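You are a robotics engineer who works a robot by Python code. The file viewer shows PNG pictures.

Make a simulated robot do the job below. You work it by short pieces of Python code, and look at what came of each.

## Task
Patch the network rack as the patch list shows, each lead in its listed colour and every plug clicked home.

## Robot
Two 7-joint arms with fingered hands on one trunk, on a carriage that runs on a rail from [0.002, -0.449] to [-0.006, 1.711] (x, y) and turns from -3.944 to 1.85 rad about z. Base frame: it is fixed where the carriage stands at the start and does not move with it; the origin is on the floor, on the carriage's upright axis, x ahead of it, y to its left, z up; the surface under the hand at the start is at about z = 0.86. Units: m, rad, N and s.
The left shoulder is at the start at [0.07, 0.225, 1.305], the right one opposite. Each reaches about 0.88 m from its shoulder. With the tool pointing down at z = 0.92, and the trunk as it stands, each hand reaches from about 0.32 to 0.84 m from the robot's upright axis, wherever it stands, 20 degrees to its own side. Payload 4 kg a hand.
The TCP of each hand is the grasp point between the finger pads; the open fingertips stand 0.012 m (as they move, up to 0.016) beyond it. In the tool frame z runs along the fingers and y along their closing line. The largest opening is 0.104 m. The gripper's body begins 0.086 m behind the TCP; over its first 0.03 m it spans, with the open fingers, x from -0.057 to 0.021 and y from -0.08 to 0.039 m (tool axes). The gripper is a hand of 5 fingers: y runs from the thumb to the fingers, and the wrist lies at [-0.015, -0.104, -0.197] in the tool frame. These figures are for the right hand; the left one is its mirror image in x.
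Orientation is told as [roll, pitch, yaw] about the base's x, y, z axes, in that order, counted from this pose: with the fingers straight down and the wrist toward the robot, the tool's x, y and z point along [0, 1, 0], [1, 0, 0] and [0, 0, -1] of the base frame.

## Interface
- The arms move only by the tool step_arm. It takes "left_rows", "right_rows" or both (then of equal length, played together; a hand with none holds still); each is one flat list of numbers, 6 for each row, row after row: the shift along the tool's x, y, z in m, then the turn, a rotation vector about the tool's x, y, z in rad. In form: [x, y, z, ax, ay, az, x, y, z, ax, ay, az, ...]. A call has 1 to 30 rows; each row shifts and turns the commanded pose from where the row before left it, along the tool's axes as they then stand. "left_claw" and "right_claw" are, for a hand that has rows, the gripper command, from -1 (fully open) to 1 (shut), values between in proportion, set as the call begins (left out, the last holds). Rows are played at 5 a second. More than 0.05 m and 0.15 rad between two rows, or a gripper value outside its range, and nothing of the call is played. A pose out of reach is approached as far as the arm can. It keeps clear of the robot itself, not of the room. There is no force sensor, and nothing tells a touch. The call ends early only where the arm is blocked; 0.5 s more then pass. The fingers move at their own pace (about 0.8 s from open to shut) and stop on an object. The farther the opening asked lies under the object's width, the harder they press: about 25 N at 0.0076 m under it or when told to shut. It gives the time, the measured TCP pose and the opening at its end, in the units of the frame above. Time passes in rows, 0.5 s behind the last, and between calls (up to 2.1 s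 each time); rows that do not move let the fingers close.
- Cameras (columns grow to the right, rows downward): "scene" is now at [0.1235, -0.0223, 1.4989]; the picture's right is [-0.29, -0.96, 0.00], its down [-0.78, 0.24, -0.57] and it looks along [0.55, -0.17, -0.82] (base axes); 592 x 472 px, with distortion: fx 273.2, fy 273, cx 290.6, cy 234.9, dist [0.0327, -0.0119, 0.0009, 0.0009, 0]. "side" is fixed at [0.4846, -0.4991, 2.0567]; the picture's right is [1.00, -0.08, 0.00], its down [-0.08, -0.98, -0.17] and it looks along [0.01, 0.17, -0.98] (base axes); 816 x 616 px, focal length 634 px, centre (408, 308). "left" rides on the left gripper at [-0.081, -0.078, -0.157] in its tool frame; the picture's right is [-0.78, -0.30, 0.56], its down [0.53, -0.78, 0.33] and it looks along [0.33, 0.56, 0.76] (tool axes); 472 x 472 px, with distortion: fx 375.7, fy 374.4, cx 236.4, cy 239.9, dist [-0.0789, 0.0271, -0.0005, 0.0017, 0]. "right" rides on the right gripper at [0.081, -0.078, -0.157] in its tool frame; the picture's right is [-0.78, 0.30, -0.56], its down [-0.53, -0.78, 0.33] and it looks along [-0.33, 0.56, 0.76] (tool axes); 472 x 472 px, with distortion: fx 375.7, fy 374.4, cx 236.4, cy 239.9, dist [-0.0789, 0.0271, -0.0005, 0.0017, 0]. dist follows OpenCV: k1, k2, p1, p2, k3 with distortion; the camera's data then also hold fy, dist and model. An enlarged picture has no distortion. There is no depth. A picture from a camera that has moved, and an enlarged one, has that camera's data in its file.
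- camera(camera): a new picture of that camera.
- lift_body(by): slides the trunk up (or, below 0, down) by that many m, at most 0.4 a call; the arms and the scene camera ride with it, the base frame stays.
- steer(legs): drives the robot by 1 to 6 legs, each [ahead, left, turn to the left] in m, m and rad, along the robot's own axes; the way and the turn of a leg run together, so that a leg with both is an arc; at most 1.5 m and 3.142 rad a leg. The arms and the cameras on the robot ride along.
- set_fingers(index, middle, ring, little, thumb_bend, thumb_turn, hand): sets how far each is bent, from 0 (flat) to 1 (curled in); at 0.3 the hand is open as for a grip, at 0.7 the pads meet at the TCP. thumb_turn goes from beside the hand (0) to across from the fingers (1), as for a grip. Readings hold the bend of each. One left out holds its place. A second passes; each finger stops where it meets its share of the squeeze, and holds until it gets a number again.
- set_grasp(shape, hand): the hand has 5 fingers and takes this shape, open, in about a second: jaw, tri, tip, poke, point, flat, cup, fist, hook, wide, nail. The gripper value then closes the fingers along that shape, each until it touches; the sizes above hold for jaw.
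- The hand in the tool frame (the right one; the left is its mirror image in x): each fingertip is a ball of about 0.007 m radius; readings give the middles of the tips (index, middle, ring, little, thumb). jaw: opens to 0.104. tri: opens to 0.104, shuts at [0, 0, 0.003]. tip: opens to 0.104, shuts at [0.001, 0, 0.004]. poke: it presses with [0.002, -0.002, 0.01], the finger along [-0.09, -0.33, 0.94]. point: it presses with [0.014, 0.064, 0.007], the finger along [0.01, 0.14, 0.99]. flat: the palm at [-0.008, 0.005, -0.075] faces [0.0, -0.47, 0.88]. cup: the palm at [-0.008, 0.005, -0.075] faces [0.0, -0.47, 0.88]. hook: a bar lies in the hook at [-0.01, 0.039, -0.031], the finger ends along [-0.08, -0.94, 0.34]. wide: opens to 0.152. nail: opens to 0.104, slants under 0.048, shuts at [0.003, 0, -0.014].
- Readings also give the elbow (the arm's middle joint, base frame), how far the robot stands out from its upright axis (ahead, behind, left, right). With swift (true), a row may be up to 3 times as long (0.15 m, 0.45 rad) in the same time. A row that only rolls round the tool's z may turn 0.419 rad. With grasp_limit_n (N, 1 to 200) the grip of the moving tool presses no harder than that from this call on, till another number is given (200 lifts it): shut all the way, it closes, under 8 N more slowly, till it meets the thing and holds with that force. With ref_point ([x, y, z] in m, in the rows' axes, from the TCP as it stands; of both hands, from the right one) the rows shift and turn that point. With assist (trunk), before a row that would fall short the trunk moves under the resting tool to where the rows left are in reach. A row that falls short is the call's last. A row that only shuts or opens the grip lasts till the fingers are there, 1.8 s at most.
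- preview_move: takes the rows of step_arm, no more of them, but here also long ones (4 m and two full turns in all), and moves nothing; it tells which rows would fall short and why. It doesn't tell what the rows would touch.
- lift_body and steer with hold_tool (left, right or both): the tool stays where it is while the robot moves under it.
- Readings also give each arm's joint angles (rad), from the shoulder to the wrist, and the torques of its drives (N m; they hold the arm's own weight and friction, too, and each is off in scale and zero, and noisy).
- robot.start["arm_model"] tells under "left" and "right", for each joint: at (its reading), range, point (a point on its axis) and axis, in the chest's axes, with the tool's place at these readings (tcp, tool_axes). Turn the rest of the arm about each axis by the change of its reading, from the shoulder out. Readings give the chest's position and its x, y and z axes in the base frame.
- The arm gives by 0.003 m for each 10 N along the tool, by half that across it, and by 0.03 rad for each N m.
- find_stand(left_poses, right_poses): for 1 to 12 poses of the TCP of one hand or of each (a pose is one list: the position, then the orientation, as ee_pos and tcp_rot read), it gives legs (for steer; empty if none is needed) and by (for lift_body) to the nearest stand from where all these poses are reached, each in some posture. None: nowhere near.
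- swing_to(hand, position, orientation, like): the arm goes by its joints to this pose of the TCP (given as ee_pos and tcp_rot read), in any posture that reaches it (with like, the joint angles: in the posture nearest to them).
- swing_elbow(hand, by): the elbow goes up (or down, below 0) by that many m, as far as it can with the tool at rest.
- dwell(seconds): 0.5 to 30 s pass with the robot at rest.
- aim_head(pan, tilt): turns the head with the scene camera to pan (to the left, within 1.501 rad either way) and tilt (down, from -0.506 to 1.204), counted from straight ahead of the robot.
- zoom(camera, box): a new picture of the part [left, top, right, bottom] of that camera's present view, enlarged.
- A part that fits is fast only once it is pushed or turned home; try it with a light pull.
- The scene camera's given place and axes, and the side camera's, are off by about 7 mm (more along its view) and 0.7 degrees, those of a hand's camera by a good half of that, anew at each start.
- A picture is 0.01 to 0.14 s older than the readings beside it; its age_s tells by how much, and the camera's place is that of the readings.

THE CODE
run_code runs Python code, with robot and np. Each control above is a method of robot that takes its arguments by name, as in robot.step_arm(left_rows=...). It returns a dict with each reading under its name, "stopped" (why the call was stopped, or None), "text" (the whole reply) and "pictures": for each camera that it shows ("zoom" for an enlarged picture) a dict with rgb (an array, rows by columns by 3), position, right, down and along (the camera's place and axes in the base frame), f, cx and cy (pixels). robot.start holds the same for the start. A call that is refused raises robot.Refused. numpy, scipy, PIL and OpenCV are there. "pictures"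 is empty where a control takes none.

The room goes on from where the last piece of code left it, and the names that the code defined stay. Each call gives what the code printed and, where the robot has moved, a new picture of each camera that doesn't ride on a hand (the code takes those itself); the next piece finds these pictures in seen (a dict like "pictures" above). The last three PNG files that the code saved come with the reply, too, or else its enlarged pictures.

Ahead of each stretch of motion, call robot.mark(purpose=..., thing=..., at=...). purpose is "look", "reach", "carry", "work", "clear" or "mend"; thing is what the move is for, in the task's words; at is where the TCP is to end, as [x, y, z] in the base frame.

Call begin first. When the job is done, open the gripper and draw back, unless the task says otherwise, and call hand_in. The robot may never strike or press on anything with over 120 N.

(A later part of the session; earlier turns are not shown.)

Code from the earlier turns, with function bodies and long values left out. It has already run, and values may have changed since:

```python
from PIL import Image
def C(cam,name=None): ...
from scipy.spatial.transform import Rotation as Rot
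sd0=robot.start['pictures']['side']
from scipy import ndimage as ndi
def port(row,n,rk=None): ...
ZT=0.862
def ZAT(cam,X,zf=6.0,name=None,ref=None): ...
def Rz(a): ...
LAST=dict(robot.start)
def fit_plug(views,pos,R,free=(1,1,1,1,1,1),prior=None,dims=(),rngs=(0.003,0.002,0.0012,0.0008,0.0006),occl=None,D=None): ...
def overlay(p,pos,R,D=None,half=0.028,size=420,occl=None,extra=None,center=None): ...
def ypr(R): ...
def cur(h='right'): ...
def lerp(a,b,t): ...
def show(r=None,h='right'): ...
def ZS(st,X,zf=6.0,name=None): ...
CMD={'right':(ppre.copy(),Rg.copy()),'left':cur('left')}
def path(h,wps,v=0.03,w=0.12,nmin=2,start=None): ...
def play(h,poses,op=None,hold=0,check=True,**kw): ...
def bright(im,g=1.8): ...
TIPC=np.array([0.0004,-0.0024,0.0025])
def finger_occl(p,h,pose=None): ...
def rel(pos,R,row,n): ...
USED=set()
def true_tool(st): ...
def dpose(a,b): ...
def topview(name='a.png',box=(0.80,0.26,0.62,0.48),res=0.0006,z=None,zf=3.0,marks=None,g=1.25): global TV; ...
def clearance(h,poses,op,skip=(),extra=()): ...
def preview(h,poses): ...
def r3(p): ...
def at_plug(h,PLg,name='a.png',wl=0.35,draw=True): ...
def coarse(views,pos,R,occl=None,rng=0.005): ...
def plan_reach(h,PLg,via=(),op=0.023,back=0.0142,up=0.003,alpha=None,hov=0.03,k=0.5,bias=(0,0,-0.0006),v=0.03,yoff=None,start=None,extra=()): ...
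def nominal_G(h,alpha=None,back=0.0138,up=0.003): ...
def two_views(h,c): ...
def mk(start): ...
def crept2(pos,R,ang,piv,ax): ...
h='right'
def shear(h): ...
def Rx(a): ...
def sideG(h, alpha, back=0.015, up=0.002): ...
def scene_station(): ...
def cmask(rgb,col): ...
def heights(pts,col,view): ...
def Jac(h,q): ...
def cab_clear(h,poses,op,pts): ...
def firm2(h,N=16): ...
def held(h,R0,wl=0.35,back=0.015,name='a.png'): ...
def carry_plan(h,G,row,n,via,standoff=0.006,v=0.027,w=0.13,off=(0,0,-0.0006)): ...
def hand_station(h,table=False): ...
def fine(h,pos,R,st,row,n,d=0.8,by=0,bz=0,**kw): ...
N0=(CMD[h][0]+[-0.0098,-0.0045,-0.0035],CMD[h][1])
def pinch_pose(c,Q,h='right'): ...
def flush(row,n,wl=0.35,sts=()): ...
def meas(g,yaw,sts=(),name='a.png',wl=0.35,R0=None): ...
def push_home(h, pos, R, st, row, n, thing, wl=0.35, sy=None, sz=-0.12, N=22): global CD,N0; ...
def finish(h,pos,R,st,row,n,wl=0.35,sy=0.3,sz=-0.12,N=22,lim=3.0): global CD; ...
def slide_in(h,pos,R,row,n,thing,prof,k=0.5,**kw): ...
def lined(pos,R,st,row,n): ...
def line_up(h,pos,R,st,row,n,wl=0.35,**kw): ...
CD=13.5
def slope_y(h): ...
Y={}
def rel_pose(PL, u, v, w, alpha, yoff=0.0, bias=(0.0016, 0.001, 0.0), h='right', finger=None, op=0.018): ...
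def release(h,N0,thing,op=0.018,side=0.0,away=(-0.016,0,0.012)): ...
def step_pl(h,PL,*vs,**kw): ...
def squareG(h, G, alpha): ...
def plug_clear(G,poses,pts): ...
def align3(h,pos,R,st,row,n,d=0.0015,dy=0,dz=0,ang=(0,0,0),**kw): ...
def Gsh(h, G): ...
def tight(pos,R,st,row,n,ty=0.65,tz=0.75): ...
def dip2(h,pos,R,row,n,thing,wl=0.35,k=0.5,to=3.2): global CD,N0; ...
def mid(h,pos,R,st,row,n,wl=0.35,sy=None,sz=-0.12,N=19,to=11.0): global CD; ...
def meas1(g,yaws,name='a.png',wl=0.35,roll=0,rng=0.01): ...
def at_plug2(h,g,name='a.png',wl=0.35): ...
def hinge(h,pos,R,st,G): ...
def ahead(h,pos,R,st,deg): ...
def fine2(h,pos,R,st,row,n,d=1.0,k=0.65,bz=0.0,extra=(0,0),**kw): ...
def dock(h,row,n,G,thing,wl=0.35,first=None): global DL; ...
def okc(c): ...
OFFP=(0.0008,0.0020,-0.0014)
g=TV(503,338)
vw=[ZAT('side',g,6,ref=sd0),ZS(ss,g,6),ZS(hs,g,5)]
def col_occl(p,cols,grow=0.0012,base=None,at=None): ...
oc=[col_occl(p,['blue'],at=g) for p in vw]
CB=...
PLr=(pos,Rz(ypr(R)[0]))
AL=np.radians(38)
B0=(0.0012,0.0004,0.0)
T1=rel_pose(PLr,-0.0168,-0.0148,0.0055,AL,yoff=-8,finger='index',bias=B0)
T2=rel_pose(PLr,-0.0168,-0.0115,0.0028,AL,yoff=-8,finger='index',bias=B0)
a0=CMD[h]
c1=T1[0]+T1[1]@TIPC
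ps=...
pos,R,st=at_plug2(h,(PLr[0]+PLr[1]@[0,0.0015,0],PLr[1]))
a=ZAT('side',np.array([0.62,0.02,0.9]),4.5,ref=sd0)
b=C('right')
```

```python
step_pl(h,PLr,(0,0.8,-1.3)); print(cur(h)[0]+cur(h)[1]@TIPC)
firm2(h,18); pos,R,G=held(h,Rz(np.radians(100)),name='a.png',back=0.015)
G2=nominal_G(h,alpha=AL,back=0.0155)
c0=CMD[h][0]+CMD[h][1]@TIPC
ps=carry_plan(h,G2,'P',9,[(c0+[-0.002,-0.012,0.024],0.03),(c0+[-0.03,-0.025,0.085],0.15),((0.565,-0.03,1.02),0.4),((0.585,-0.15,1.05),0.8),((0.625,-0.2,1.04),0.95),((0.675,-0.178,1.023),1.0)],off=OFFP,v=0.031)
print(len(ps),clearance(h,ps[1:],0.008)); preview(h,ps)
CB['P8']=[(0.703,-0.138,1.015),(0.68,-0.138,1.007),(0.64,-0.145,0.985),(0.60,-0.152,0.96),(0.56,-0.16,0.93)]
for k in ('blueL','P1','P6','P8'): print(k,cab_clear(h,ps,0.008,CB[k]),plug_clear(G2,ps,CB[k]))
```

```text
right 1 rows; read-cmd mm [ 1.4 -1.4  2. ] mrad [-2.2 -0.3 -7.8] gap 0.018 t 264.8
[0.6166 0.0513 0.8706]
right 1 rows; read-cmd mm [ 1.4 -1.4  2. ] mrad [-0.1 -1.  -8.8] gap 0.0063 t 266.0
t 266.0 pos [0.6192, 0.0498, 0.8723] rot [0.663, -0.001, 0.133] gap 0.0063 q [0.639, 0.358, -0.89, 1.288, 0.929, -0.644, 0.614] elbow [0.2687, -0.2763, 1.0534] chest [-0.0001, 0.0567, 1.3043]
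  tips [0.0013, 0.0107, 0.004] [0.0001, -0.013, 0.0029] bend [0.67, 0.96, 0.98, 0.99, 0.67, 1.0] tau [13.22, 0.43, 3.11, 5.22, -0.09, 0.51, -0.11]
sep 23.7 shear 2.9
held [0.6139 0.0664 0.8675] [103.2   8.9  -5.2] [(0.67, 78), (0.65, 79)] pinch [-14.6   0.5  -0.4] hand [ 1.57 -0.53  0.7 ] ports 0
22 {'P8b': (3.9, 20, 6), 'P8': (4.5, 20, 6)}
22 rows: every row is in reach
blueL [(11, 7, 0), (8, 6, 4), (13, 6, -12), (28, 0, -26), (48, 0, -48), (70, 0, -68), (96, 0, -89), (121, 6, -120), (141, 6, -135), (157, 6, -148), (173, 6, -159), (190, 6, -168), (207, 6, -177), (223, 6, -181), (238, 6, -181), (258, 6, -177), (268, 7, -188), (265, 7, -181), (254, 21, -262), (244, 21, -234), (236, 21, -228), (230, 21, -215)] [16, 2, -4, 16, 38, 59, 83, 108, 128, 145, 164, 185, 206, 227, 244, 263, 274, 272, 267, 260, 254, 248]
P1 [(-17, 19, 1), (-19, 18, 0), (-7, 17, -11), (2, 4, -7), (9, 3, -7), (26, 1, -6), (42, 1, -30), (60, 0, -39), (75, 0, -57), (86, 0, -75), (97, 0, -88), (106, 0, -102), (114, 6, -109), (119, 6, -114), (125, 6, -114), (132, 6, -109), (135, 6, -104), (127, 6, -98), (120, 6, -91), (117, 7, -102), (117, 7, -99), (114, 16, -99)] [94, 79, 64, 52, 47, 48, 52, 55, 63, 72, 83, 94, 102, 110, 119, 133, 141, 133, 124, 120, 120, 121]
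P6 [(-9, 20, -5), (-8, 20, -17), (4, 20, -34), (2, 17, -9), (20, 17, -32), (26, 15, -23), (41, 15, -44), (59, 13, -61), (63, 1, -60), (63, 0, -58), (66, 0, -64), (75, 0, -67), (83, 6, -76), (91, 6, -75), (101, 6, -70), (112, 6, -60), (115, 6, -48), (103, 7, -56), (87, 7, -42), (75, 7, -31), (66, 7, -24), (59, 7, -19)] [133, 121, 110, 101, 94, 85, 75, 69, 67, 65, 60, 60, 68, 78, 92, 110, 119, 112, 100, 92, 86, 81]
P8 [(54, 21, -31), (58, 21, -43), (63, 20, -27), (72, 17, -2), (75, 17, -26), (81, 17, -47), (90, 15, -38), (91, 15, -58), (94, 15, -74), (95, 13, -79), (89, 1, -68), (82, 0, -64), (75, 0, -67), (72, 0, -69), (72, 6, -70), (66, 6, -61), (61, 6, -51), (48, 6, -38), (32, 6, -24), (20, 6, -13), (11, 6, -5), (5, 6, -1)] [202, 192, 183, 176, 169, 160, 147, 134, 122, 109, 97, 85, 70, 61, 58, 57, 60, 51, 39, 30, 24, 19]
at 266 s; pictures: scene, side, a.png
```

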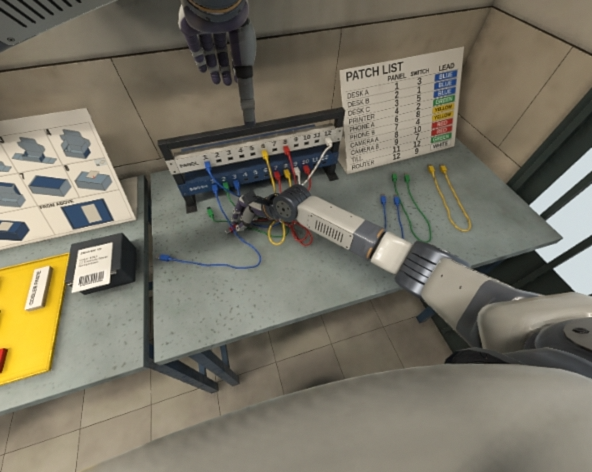

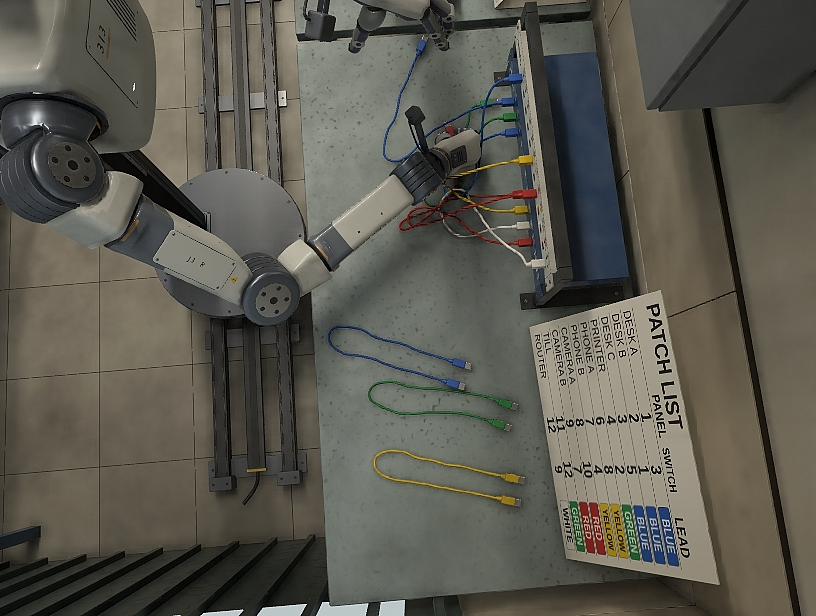

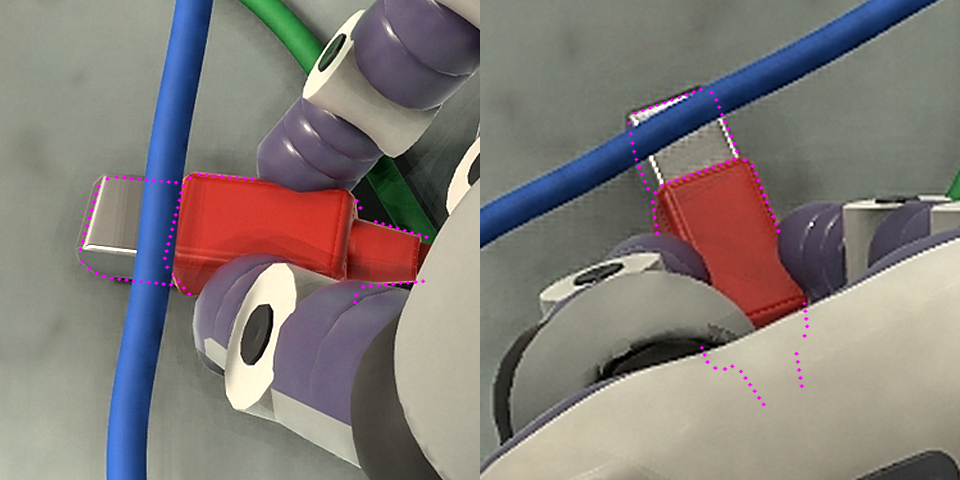

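```python
ps=carry_plan(h,G2,'P',9,[(c0+[-0.001,-0.016,0.019],0.03),(c0+[-0.028,-0.03,0.075],0.15),((0.565,-0.03,1.015),0.4),((0.585,-0.15,1.045),0.8),((0.625,-0.198,1.038),0.95),((0.675,-0.178,1.023),1.0)],off=OFFP,v=0.031)
print(plug_clear(G2,ps[:6],CB['blueL'])); k=10; print(ps[k-1][0])
robot.mark(purpose='carry',thing='red lead',at=r3(ps[-1][0])); play(h,ps[:k]); show(h=h)
a=ZAT('side',np.array([0.6,-0.03,0.93]),3,ref=sd0); Image.fromarray(bright(a['rgb'],1.3)).save('b.png')
b=C('right'); Image.fromarray(bright(b['rgb'],1.25)).resize((944,944),Image.BICUBIC).save('c.png')
a=ZAT('scene',np.array([0.6,-0.03,0.93]),3.4); Image.fromarray(bright(a['rgb'],1.2)).resize((1184,944),Image.BICUBIC).save('a.png')
```

```text
[18, 6, -3, 11, 33, 55]
[ 0.5669 -0.0538  1.0261]
right 10 rows; read-cmd mm [ 2.1 -1.4  0.1] mrad [ 8.4 -6.8 -7. ] gap 0.0045 t 268.6
t 268.6 pos [0.569, -0.0552, 1.0262] rot [0.674, 0.0, -0.685] gap 0.0045 q [0.386, 0.391, -0.576, 2.086, 0.021, -1.445, 1.595] elbow [0.2017, -0.2887, 1.0174] chest [0.0003, 0.0567, 1.3047]
  tips [0.0008, 0.0098, 0.0046] [0.0006, -0.0134, 0.003] bend [0.66, 1.0, 1.0, 1.0, 0.67, 1.0] tau [11.5, 1.1, 2.75, 5.99, -0.87, 0.85, -0.15]
at 269 s; pictures: scene, side, b.png, c.png, a.png
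```

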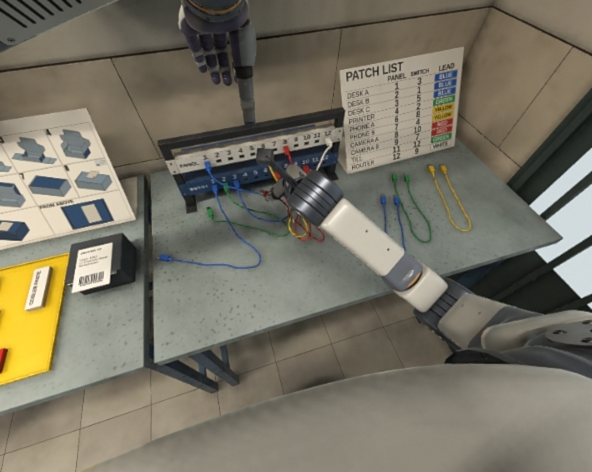

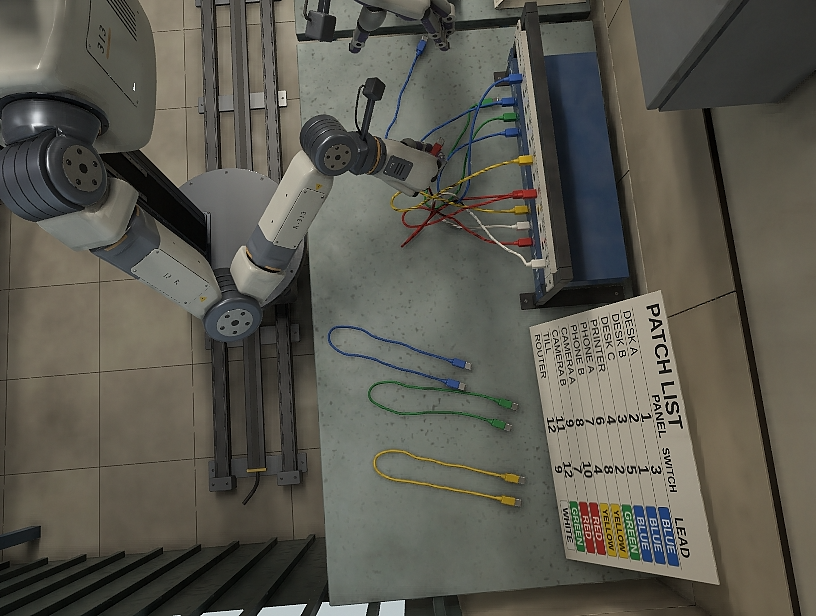

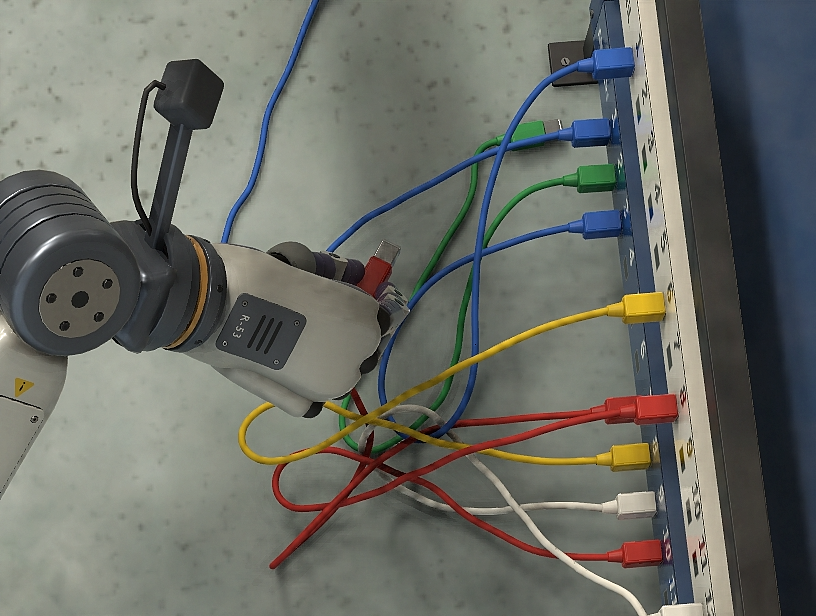

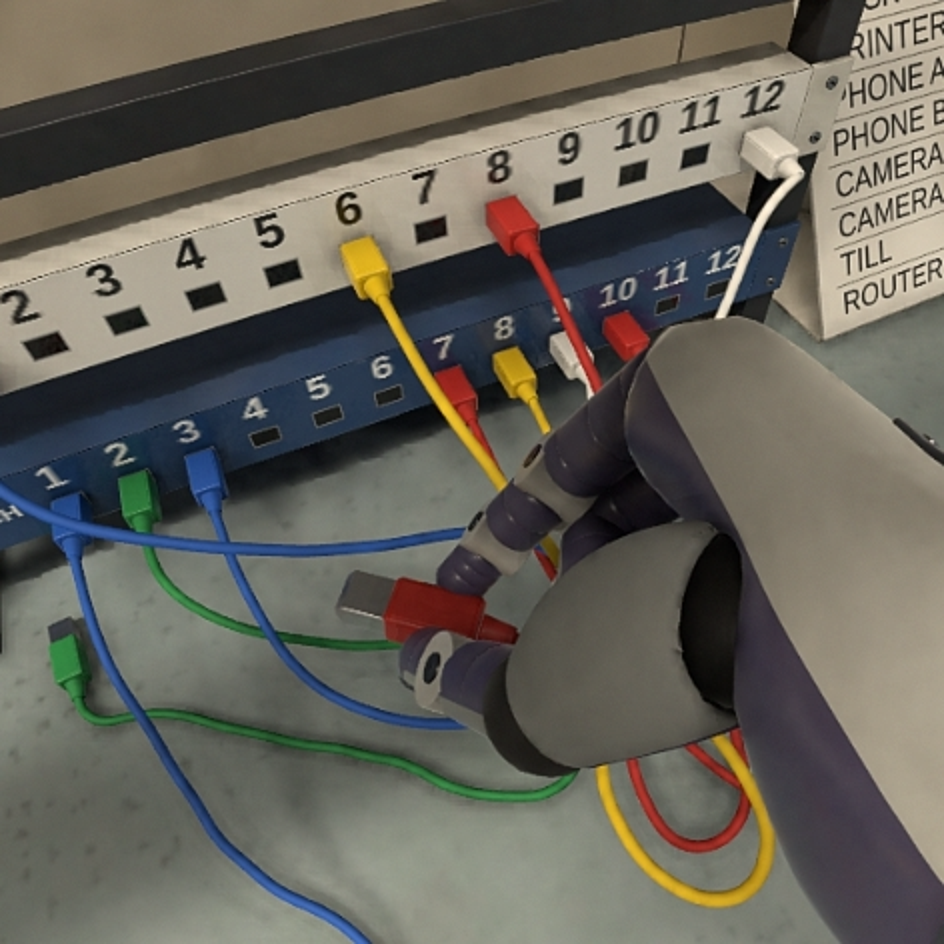

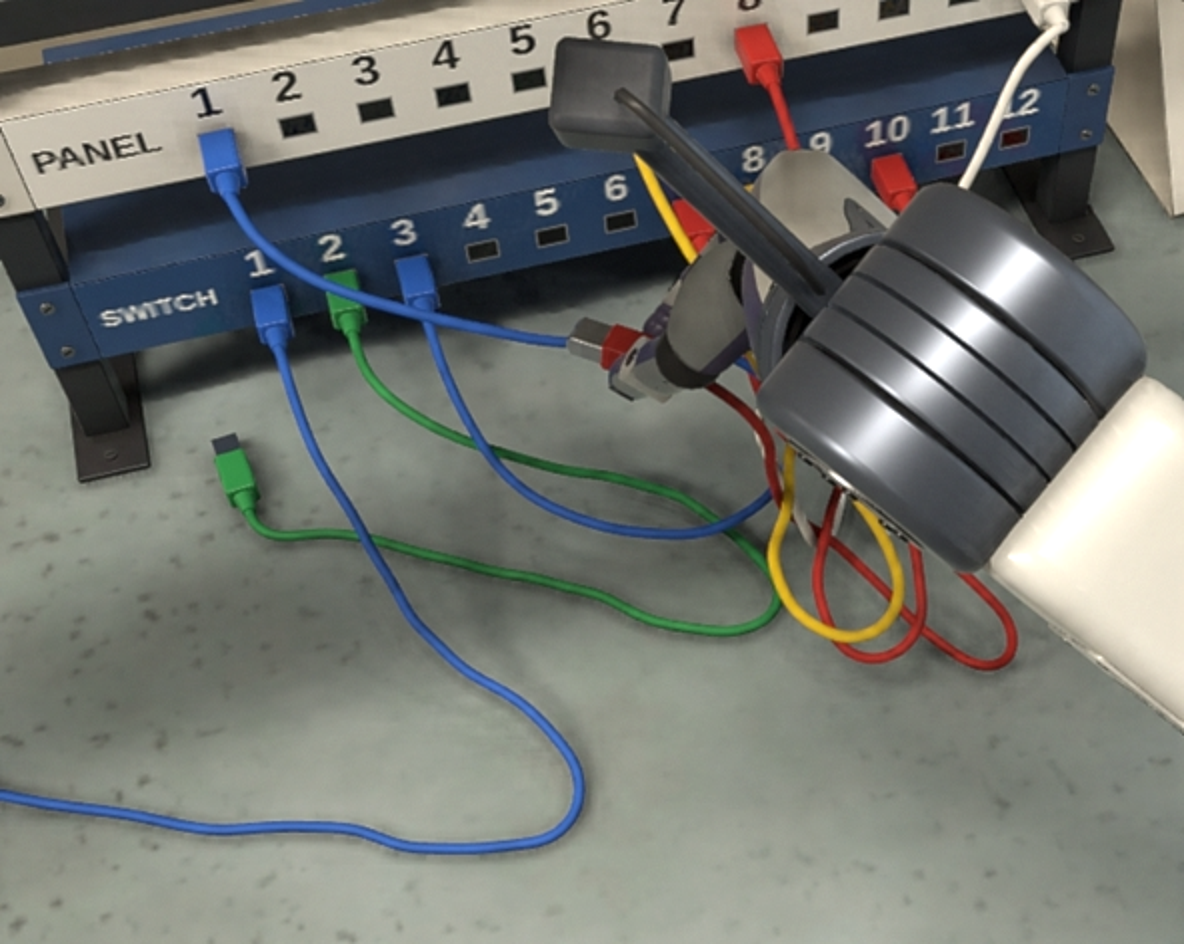

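```python
ps=carry_plan(h,G2,'P',9,[((0.585,-0.145,1.046),0.65),((0.628,-0.195,1.04),0.92),((0.675,-0.178,1.023),1.0)],off=OFFP,v=0.031,w=0.135)
print(len(ps),clearance(h,ps[1:],0.008))
play(h,ps); show(h=h); FREE=dict(LAST)
pos,R,st,ok=dock(h,'P',9,G2,'red lead')
if ok:
    pos,R,st=mid(h,pos,R,st,'P',9,sz=-0.08)
    if CD>10 and min(-np.array(st['u']))>0.0105: pos,R,st=finish(h,pos,R,st,'P',9,sy=slope_y(h)*0.9,sz=-0.1)
show(h=h)
```

```text
12 {'P8b': (3.9, 10, 6), 'P8': (4.5, 10, 6)}
right 12 rows; read-cmd mm [-0.8 -3.   0.2] mrad [ 3.   1.2 -7.8] gap 0.005 t 271.9
t 271.9 pos [0.7017, -0.1702, 1.0183] rot [0.662, 0.003, -1.576] gap 0.005 q [0.702, 0.11, -0.489, 1.395, -0.45, -1.681, 2.056] elbow [0.3013, -0.2001, 1.0587] chest [0.0002, 0.0565, 1.3048]
  tips [0.0012, 0.0095, 0.0048] [-0.0003, -0.0131, 0.0031] bend [0.66, 1.0, 1.0, 1.0, 0.67, 1.0] tau [16.19, 0.01, 1.47, 6.56, -1.08, 0.49, -0.17]
P9: ports 4 rms 0.47 | tip mm, ypr deg [-5.07  3.13  6.44] [  5.5 -17.3 -28. ] [(0.61, 80), (0.72, 80)] hand [-0.39 -1.52  0.5 ] pinch [-15.9  -0.2   4.9] shear 3.8
hinge -18.5 expect -4.0
HOLD
t 271.9 pos [0.7017, -0.1702, 1.0183] rot [0.662, 0.003, -1.576] gap 0.005 q [0.702, 0.11, -0.489, 1.395, -0.45, -1.681, 2.056] elbow [0.3013, -0.2001, 1.0587] chest [0.0002, 0.0565, 1.3048]
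  tips [0.0012, 0.0095, 0.0048] [-0.0003, -0.0131, 0.0031] bend [0.66, 1.0, 1.0, 1.0, 0.67, 1.0] tau [16.19, 0.01, 1.47, 6.56, -1.08, 0.49, -0.17]
at 273 s; pictures: scene, side, a.png
```

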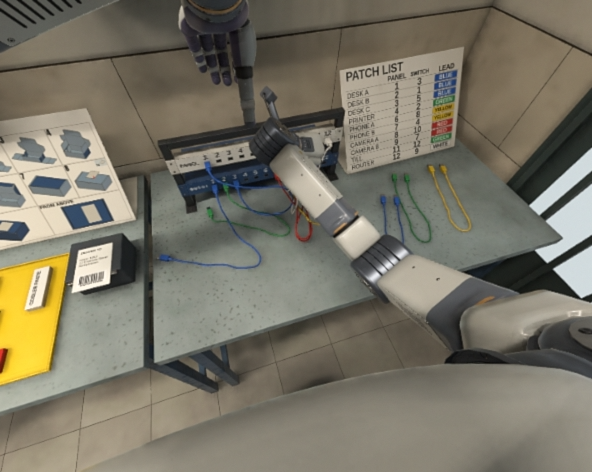

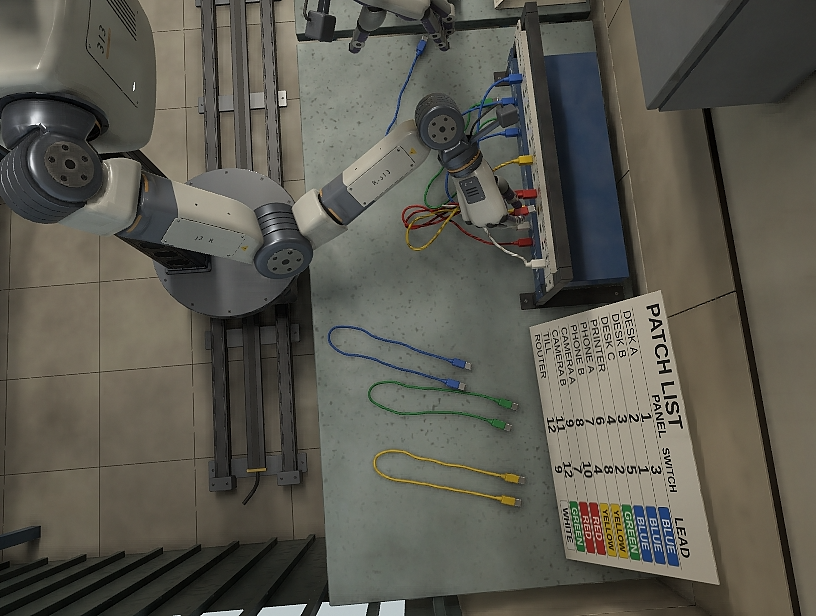

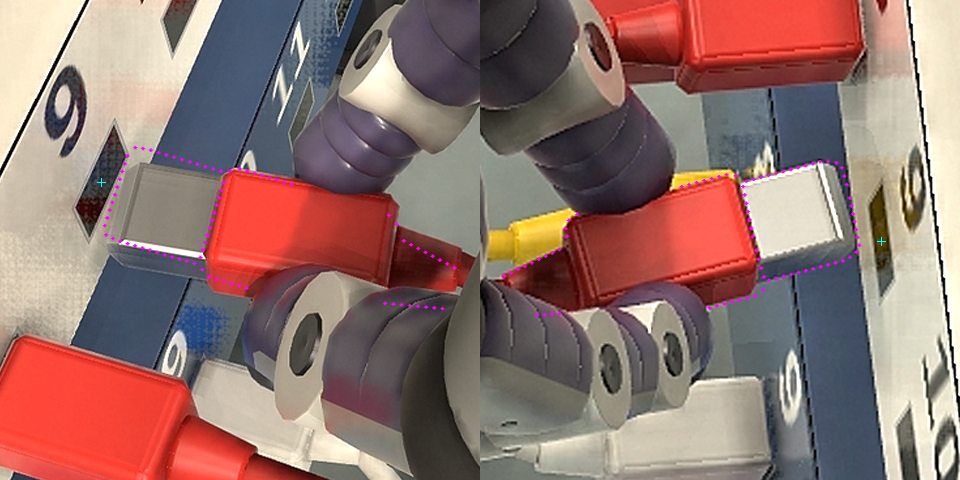

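```python
def look_port2(h,row,n,G,name='a.png',wl=0.35,angs=(4,0,-5,-10,-16),draw=True,prior=(.003,.003,.003,.05,.12,.08),cols=()):
    guess=(CMD[h][0]+CMD[h][1]@G[0],CMD[h][1]@G[1]); c=guess[0]+guess[1]@[-0.003,0,0]; vw,st=two_views(h,c)
    for p in vw: p['wl']=wl
    T=true_tool(st); oc=[finger_occl(p,h,T) for p in vw]; m=np.array([1 if h=='right' else -1,1,1]); piv=T[0]+T[1]@(TIPC*m); ax=-T[1][:,1]
    if cols: oc=[col_occl(p,cols,base=o,at=c) for p,o in zip(vw,oc)]
    g0=(T[0]+T[1]@G[0],T[1]@G[1]); best=None
    for shs in ((0,),(-7,7),(-14,14)):
        for sh in shs:
            g1=crept2(*g0,np.radians(sh),piv,-T[1][:,2])
            for a in angs:
                p0,R0=crept2(*g1,np.radians(a),piv,ax); g=coarse(vw,p0,R0,occl=oc,rng=0.004)
                pos,R,D,info,sd=fit_plug(vw,g,R0,occl=oc,prior=prior,rngs=(0.0016,0.0012,0.0008,0.0006)); sc=sum(a for a,b in info)-max(0,Rot.from_matrix(R0.T@R).magnitude()-0.12)*2
                if best is None or sc>best[0]: best=(sc,pos,R,info)
        if best[0]>1.62: break
    sc,pos,R,info=best; st['q']=min(a for a,b in info); st['T']=T; st['views']=vw
    print(f'{row}{n}: ports',len(st['ports']),'rms',st['rms'],'| tip mm, ypr deg',*rel(pos,R,row,n),info,'hand',dpose(T,CMD[h])[0],'pinch',np.round(R.T@(piv-pos)*1e3,1),'shear',round(shear(h),1))
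    if draw: Image.fromarray(np.hstack([overlay(p,pos,R,size=480,half=0.032,center=c,extra=[port(row,n)],occl=o) for p,o in zip(vw,oc)])).save(name)
    return pos,R,st
pos,R,st=look_port2(h,'P',9,Gsh(h,G2),angs=(4,0,-4,-8,-12))
```

```text
P9: ports 5 rms 0.39 | tip mm, ypr deg [-5.03  2.98  2.27] [ 4.9 -8.  -0.2] [(0.9, 80), (0.9, 79)] hand [-0.53 -1.77  0.34] pinch [-15.9   1.7   3.7] shear 3.8
at 273 s; pictures: a.png
```

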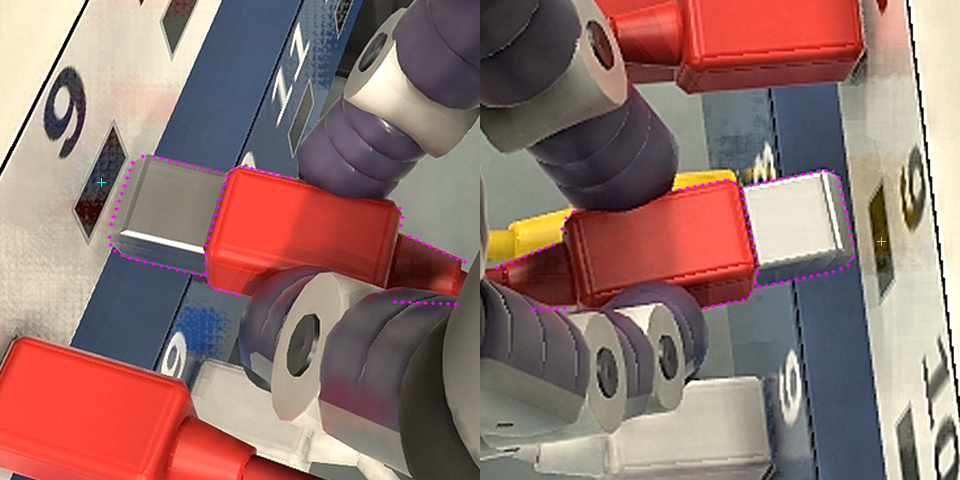

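```python
def dock(h,row,n,G,thing,wl=0.35,first=None,pmin=-3.0,dl0=None,cols=()):
    global DL
    kw=dict(wl=wl,name='a.png',cols=cols)
    pos,R,st=first or look_port2(h,row,n,Gsh(h,G),angs=(3,-2,-7,-12),**kw)
    th=hinge(h,pos,R,st,G); t,a=rel(pos,R,row,n); dl=float(np.clip(0.4*(th+4.5),-4,0)) if dl0 is None else dl0; print('hinge',round(th,1),'expect',round(dl,1))
    if st['q']<0.55 or abs(a[0])>13 or abs(a[2])>13 or abs(a[1])>18: print('HOLD'); return pos,R,st,False
    p2,R2=ahead(h,pos,R,st,dl); a2=rel(p2,R2,row,n)[1]
    ang=(float(np.clip(a2[0]*0.25,-1.2,1.2)),float(np.clip(a2[1],pmin,1)),float(a2[2] if abs(a2[2])<2.2 else np.clip(a2[2]*0.3,-1.5,1.5)))
    zc=0.0008 if t[2]>1.0 else 0.0
    pos,R,st=align3(h,p2,R2,st,row,n,d=0.0012,dy=0.0001,dz=0.0002+zc+0.8*dl*0.0005,ang=ang,**kw)
    for it in range(3):
        th2=hinge(h,pos,R,st,G); dl=th2-th; th=th2; dl=float(np.clip(dl,-6,0)) if dl<-1.3 else 0.0; DL=dl
        p2,R2=ahead(h,pos,R,st,0.8*dl); print('hinge',round(th,1),'creep',round(dl,1),'pred',*rel(p2,R2,row,n))
        t,a=rel(p2,R2,row,n)
        if st['q']>0.55 and abs(t[1]-0.1)<0.75 and abs(t[2]-0.2)<0.85 and abs(a[0])<3.2 and abs(a[1])<8.5 and abs(a[2])<4.2:
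            pos,R,st=dip2(h,p2,R2,row,n,thing,wl=wl); return pos,R,st,True
        if it==2 or st['q']<0.55: break
        if abs(a[0])>3.2 or abs(a[2])>4.2 or abs(a[1])>8.5:
            p2,R2=ahead(h,pos,R,st,dl); pos,R,st=align3(h,p2,R2,st,row,n,d=0.0012,dy=0.0001,dz=0.0002+0.8*dl*0.0005,ang=(0,max(pmin,min(a[1],0)),0),**kw)
        else: pos,R,st=fine2(h,p2,R2,st,row,n,d=min(1.4,-t[0]),extra=(0,0.8*dl*0.5),**kw)
    print('HOLD'); return pos,R,st,False
pos,R,st,ok=dock(h,'P',9,G2,'red lead',first=(pos,R,st),pmin=-4.5,dl0=-1.0)
if ok:
    pos,R,st=mid(h,pos,R,st,'P',9,sz=-0.08)
    if CD>10 and min(-np.array(st['u']))>0.0105: pos,R,st=finish(h,pos,R,st,'P',9,sy=slope_y(h)*0.9,sz=-0.1)
show(h=h)
```

```text
hinge -8.1 expect -1.0
right 4 rows; read-cmd mm [-0.3 -1.9 -0.1] mrad [ 3.2 -1.7 -3.7] gap 0.0049 t 274.2
P9: ports 4 rms 0.26 | tip mm, ypr deg [-1.45  0.79  0.2 ] [ 0.5 -4.9  1.2] [(0.85, 82), (0.92, 76)] hand [-0.92 -0.85 -0.24] pinch [-16.    1.7   3.7] shear 3.9
hinge -9.2 creep 0.0 pred [-1.45  0.79  0.2 ] [ 0.5 -4.9  1.2]
right 3 rows; read-cmd mm [-1.2 -1.8  0.8] mrad [ 3.2 -1.7 -3.7] gap 0.0049 t 275.3
P9 in: tip,ypr [ 2.25 -0.2   0.13] [ 0.1 -4.5  0.5] [(0.8, 65), (0.89, 61)] pin [-0.2 -2. ] ports 3 hand [-1.68 -1.11  0.05] force [3.9 1.4 1. ] index u,w [-15.    4.2] thumb u,w [-14.6   2.8] shear 3.9
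right 5 rows; read-cmd mm [-2.8 -2.7  2.1] mrad [ 1.2 -1.6 -6.7] gap 0.005 t 276.7
P9 in: tip,ypr [7.04 0.31 0.03] [ 0.7 -0.4  0.7] [(0.85, 53), (0.9, 42)] pin [-0.  -0.2] ports 3 hand [-3.18 -2.44  0.8 ] force [6.2 2.5 0.7] index u,w [-14.1   3.2] thumb u,w [-14.5   2.5] shear 5.5
right 5 rows; read-cmd mm [-6.9 -4.9  1.6] mrad [  2.5   2.3 -12.7] gap 0.0047 t 278.1
P9 in: tip,ypr [12.96  0.37 -0.5 ] [0.3 0.5 0.4] [(0.88, 49), (0.81, 32)] pin [ 0.2 -0.3] ports 3 hand [-7.68 -4.15  1.3 ] force [15.3  6.1  0.7] index u,w [-12.2   4.1] thumb u,w [-14.    2.3] shear 9.5
t 278.1 pos [0.7237, -0.1681, 1.0211] rot [0.582, -0.005, -1.645] gap 0.0047 q [0.831, 0.045, -0.485, 1.169, -0.445, -1.709, 2.072] elbow [0.3308, -0.1798, 1.0879] chest [-0.0035, 0.0561, 1.3046]
  tips [0.0019, 0.0112, 0.0042] [-0.002, -0.0121, 0.0033] bend [0.65, 1.0, 1.0, 1.0, 0.67, 1.0] tau [21.72, -4.47, 0.4, 7.49, -0.55, 3.29, 0.16]
at 278 s; pictures: scene, side, a.png, b.png, c.png
```

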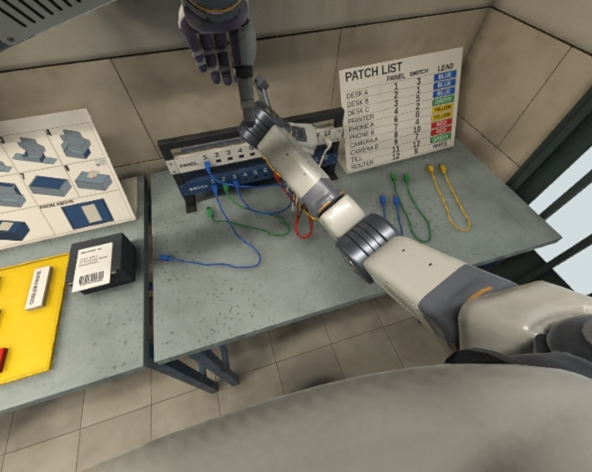

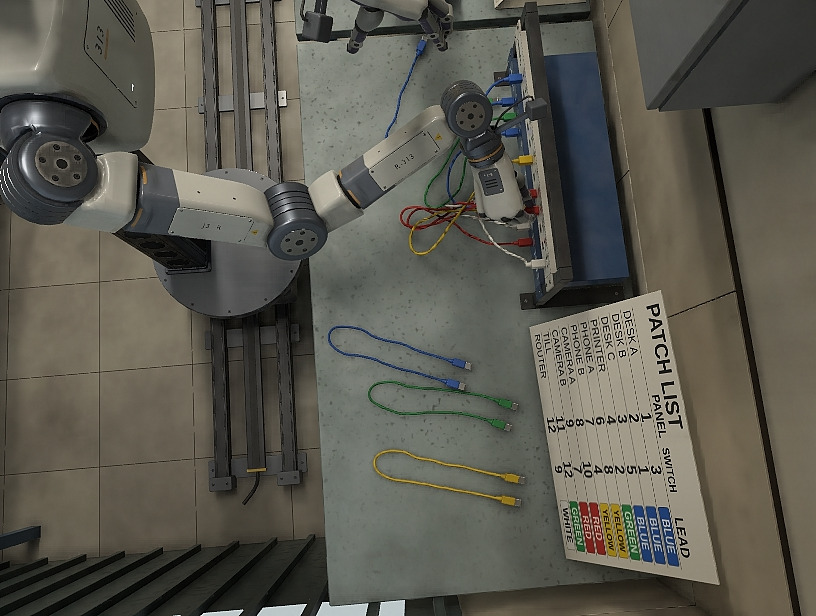

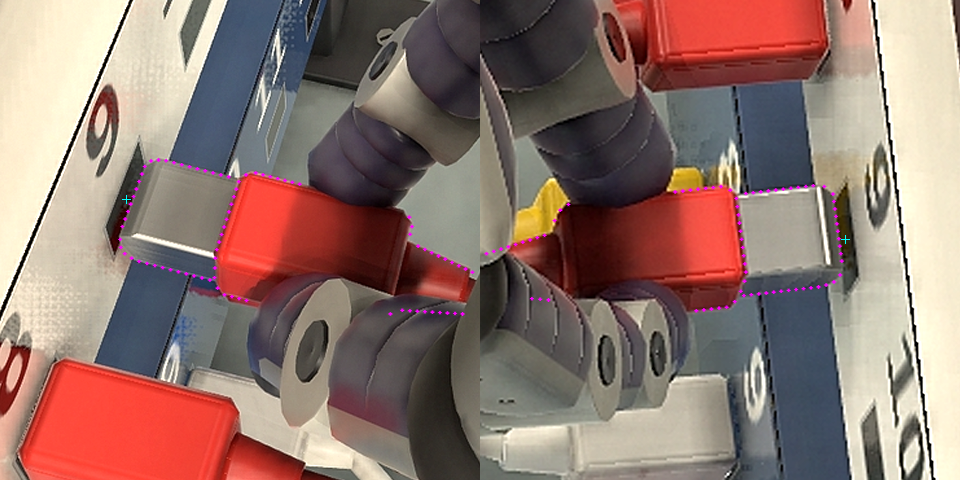

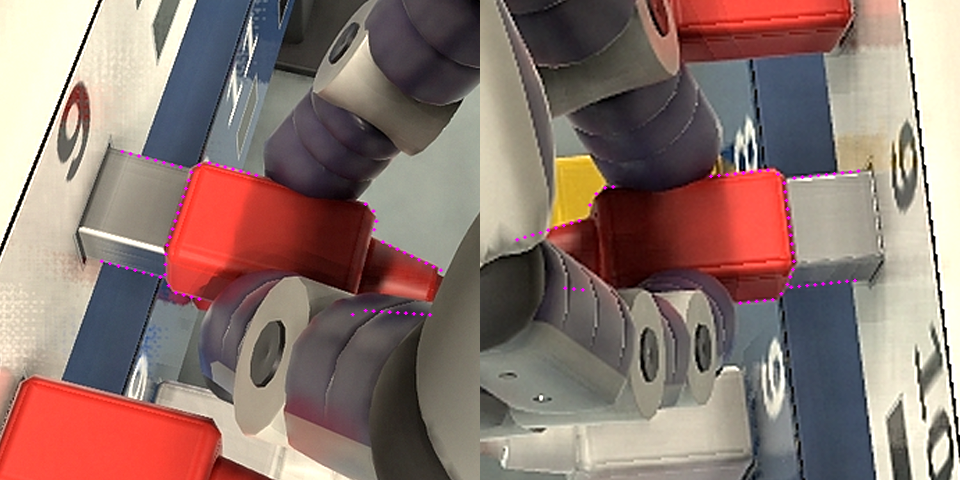

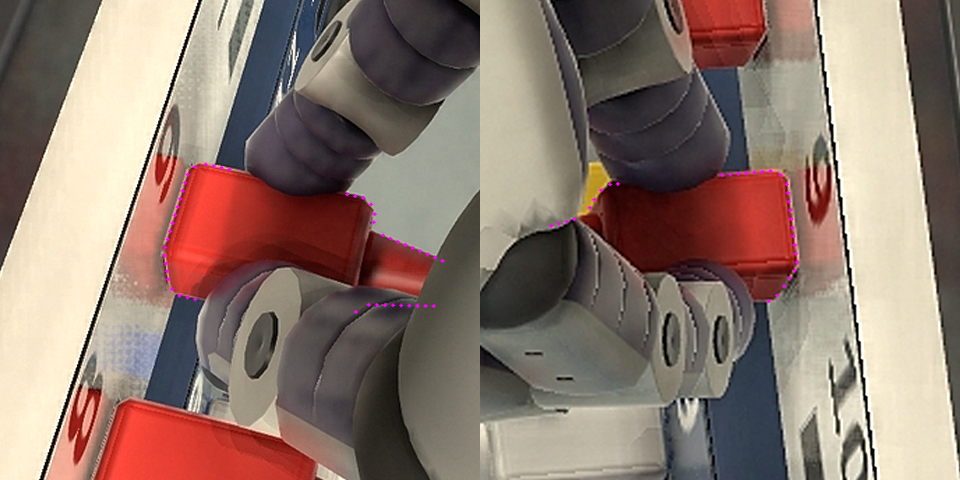

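```python
USED.add(('P',9))
BLp=meas1(Y['BL'][0][:2],(-22,),name=None)
release(h,N0,'red lead',op=0.018,side=-0.001,away=(-0.014,0,0.02))
AL=np.radians(38)
ps=plan_reach(h,BLp,via=[((0.655,-0.215,1.048),0.12),((0.595,-0.35,0.985),0.75)],alpha=AL,back=0.016,yoff=np.radians(-1),hov=0.025,k=0.2,op=0.022,bias=(0.002,0.0006,-0.0002),v=0.033,extra=[Y['BR']])
robot.mark(purpose='reach',thing='blue lead',at=r3(ps[-1][0])); play(h,ps,op=0.022); show(h=h)
pos,R,st=at_plug(h,BLp,name='a.png'); c=st['c']
if okc(c): firm2(h,17); pos,R,G=held(h,BLp[1],name='b.png',back=0.016)
_=flush('P',9)
topview('c.png',box=(0.78,0.20,0.60,0.40),res=0.00056)
```

```text
plug [ 0.6009 -0.41    0.8671] [-22.3  -1.8   1.3] [(0.95, 110)]
right 2 rows; read-cmd mm [-0.3 -1.6  0.9] mrad [ 4.  -4.8 -2.7] gap 0.0053 t 279.1
right 4 rows; read-cmd mm [-2.9 -1.4  1.5] mrad [ 4.  -4.8 -3.7] gap 0.0152 t 280.3
clearance {'plug0': (0.3, 13, 1), 'table': (0.8, 13, 6)}
right 15 rows; read-cmd mm [-3.  -0.8  0.7] mrad [-3.1 -7.1 -9. ] gap 0.0188 t 283.9
t 283.9 pos [0.5825, -0.4056, 0.8723] rot [0.671, 0.0, -1.986] gap 0.0188 q [0.314, 0.374, -0.216, 1.407, -0.464, -1.508, 2.339] elbow [0.1826, -0.291, 1.0094] chest [-0.0028, 0.058, 1.3046]
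  tips [0.0, 0.0187, 0.0042] [0.0015, -0.0184, 0.0031] bend [0.61, 0.93, 0.95, 0.96, 0.63, 1.0] tau [9.45, 3.8, 1.59, 4.87, -0.36, 0.07, -0.23]
ports 0 None | pinch centre in plug frame mm [-16.8  -0.5   2.6] yaw diff 0.1 moved [-0.4 -0.9 -0.4] [(0.88, 113)] hand [-3.34 -1.62 -0.43] [-2.2 -6.6 -8. ]
right 1 rows; read-cmd mm [-3.8 -1.9  0.4] mrad [-2.2 -7.5 -8.1] gap 0.0055 t 284.6
t 285.1 pos [0.5832, -0.4054, 0.8714] rot [0.671, 0.001, -1.985] gap 0.0101 q [0.314, 0.372, -0.216, 1.405, -0.464, -1.506, 2.339] elbow [0.1847, -0.2919, 1.0109] chest [-0.0009, 0.0575, 1.3055]
  tips [0.0029, 0.011, 0.0042] [0.0019, -0.0133, 0.0027] bend [0.67, 0.96, 0.98, 0.99, 0.66, 1.0] tau [10.36, 4.38, 1.76, 5.04, -0.84, -0.09, -0.2]
sep 24.3 shear 2.4
held [ 0.6013 -0.4115  0.8685] [-18.9  -0.8   0.1] [(0.87, 82), (0.76, 86)] pinch [-16.6   2.1  -0.1] hand [-1.89 -0.81 -1.83] ports 0
P 9 [12.72  0.29  0.08] [ 0.3 -0.2  1.2] [(0.84, 80)]
at 285 s; pictures: scene, side, a.png, b.png, c.png
```

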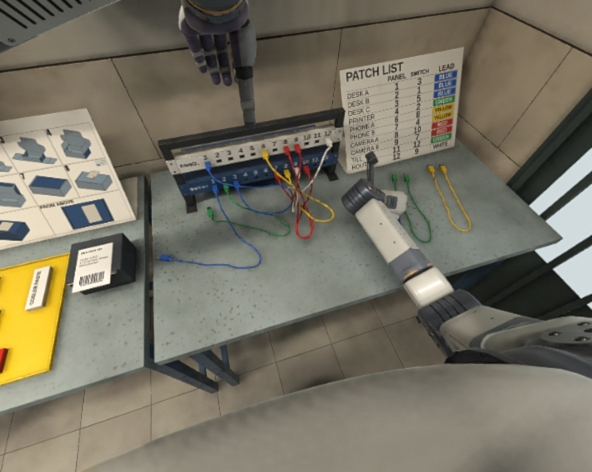

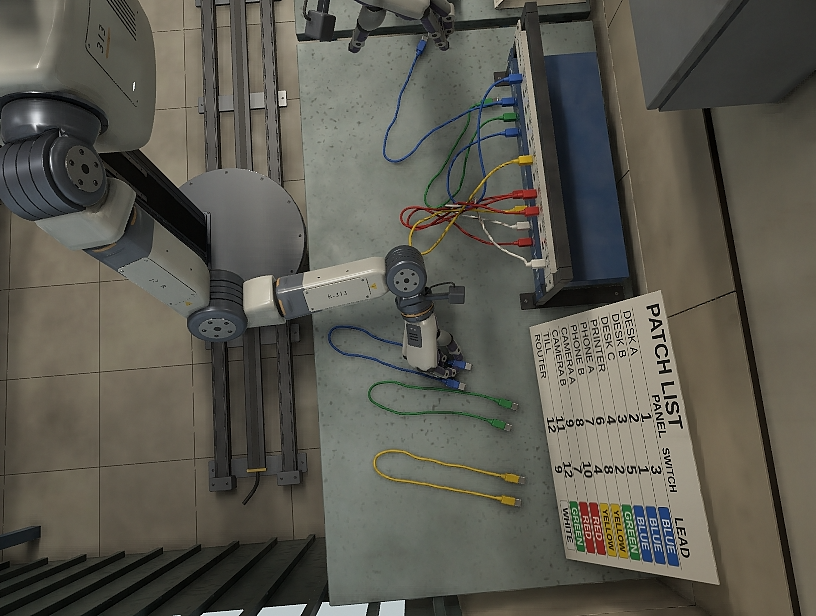

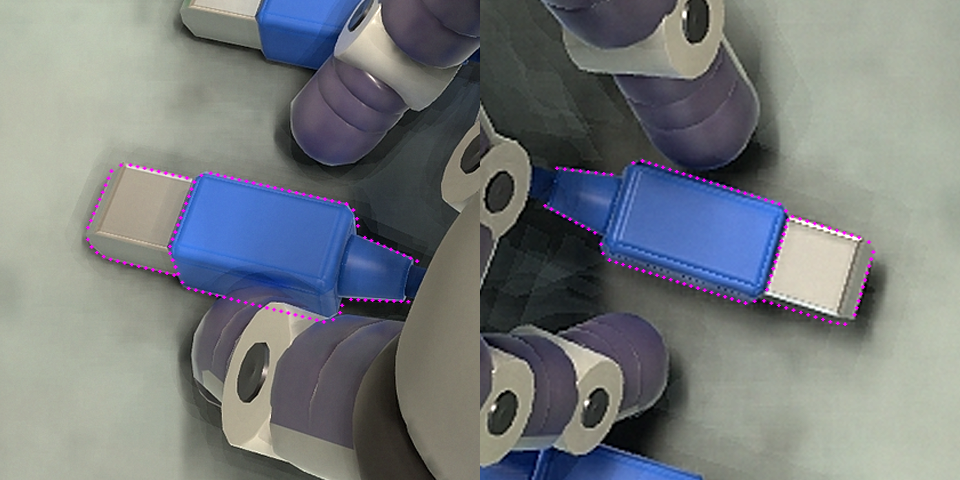

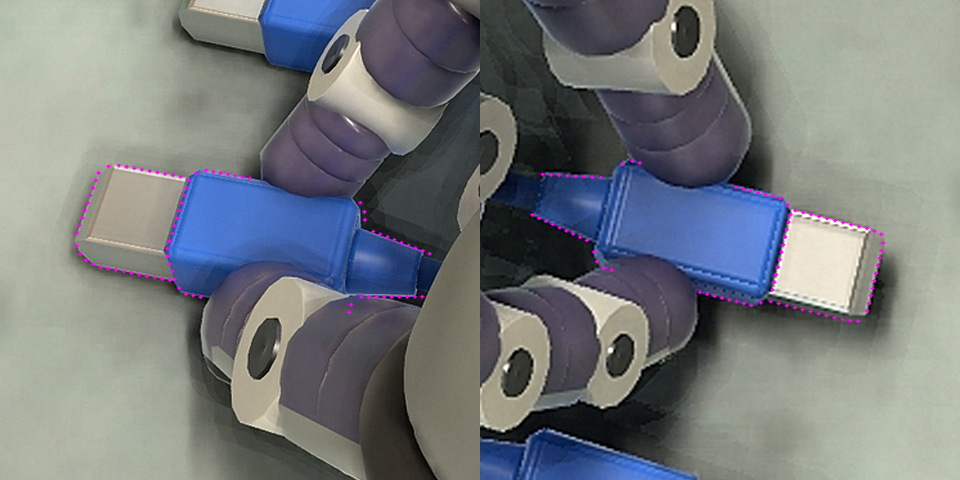

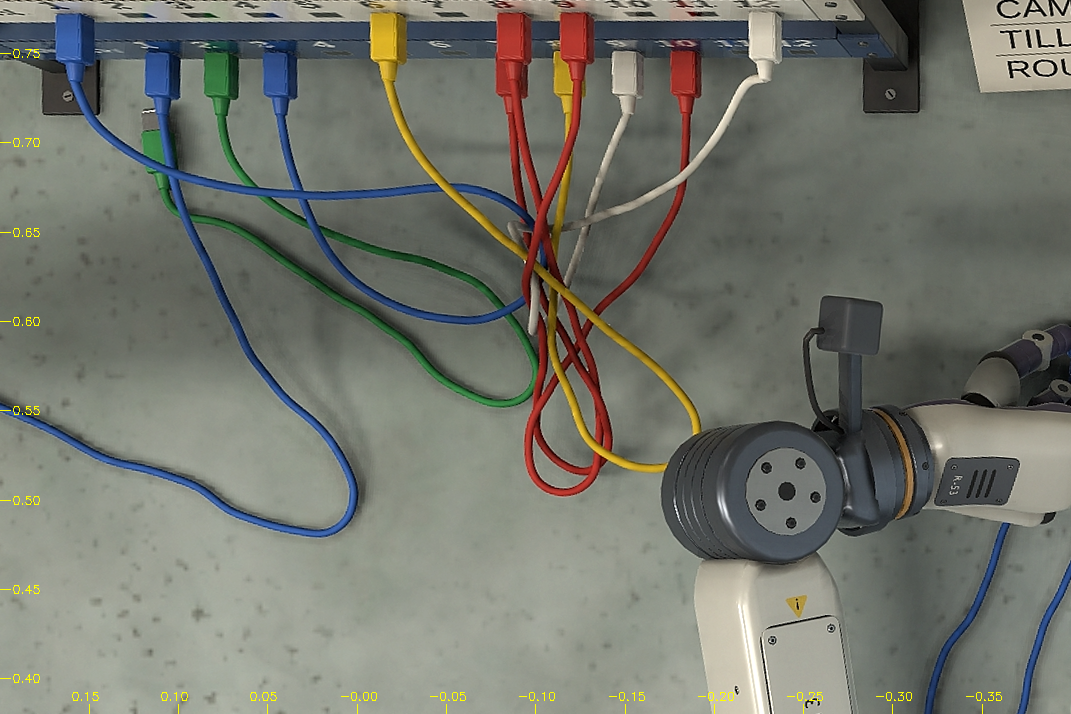

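```python
ss=scene_station(); print(len(ss['ports']),ss.get('rms'))
sv=ZS(ss,np.array([0.63,-0.06,0.93]),3.4); Image.fromarray(bright(sv['rgb'],1.2)).resize((1184,944),Image.BICUBIC).save('b.png')
print('P1'); heights([(100,140),(200,182),(280,194),(360,194),(440,187),(500,197)],'blue',sv)
print('S3'); heights([(300,195),(330,258),(385,303),(460,320)],'blue',sv)
print('P6'); heights([(400,122),(440,178),(490,225),(600,315),(650,358),(690,405),(620,463),(565,390)],'yellow',sv)
print('red'); heights([(570,135),(545,200),(528,270),(530,155),(590,340),(610,420),(530,460),(560,490),(675,215),(620,295)],'red',sv)
print('white'); heights([(735,105),(700,160),(640,200),(570,225)],'white',sv);
```

```text
11 0.14192576148368233
P1
(100, 140) [0.677 0.068 1.011]
(200, 182) [0.674 0.076 0.897] [0.659 0.028 0.993] [0.657 0.022 1.005]
(280, 194) [0.661 0.014 0.936] [ 0.654 -0.007  0.982]
(360, 194) [ 0.671 -0.004  0.877] [ 0.656 -0.042  0.969]
(440, 187) [ 0.662 -0.08   0.959]
(500, 197) [ 0.658 -0.108  0.95 ]
S3
(300, 195) [0.663 0.011 0.92 ] [ 0.655 -0.016  0.978]
(330, 258) [ 0.63  -0.004  0.917] [ 0.619 -0.043  1.006]
(385, 303) [ 0.606 -0.034  0.918] [ 0.595 -0.078  1.024]
(460, 320) [ 0.596 -0.075  0.918]
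P6
(400, 122) [ 0.686 -0.08   1.011]
(440, 178) [ 0.66  -0.094  0.997]
(490, 225) [ 0.638 -0.115  0.984] [ 0.637 -0.118  0.994]
(600, 315) [ 0.601 -0.145  0.903] [ 0.596 -0.162  0.955]
(650, 358) [ 0.579 -0.167  0.882] [ 0.574 -0.185  0.947]
(690, 405) [ 0.552 -0.191  0.889] [ 0.549 -0.205  0.942]
(620, 463) [ 0.519 -0.167  0.94 ] [ 0.517 -0.183  0.99 ]
(565, 390) [ 0.557 -0.139  0.943] [ 0.554 -0.155  0.992]
red
(570, 135) [ 0.702 -0.123  0.883] [ 0.688 -0.149  0.965] [ 0.679 -0.164  1.01 ]
(545, 200) [ 0.662 -0.119  0.913] [ 0.651 -0.142  0.983] [ 0.648 -0.148  1.001]
(528, 270) [ 0.621 -0.117  0.936] [ 0.617 -0.131  0.975] [ 0.615 -0.135  0.987] [ 0.609 -0.154  1.042]
(530, 155) [ 0.686 -0.112  0.916] [ 0.672 -0.14   0.997] [ 0.663 -0.156  1.044]
(590, 340) [ 0.59  -0.131  0.873] [ 0.588 -0.136  0.89 ] [ 0.586 -0.145  0.92 ] [ 0.585 -0.149  0.931]
(610, 420) [ 0.543 -0.151  0.903] [ 0.543 -0.155  0.915]
(530, 460) [ 0.522 -0.107  0.902] [ 0.519 -0.134  0.981]
(560, 490) [ 0.505 -0.123  0.902] [ 0.505 -0.136  0.941] [ 0.504 -0.14   0.952]
(675, 215) [ 0.654 -0.188  0.91 ]
(620, 295) [ 0.615 -0.145  0.866] [ 0.615 -0.148  0.874] [ 0.613 -0.152  0.89 ] [ 0.611 -0.157  0.905] [ 0.609 -0.164  0.928] [ 0.608 -0.166  0.936]
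white
(735, 105) [ 0.722 -0.211  0.869] [ 0.702 -0.236  0.972] [ 0.69 -0.25  1.03] [ 0.687 -0.255  1.048]
(700, 160) [ 0.678 -0.211  0.946]
(640, 200) [ 0.662 -0.17   0.914]
(570, 225)
at 285 s; pictures: b.png
```

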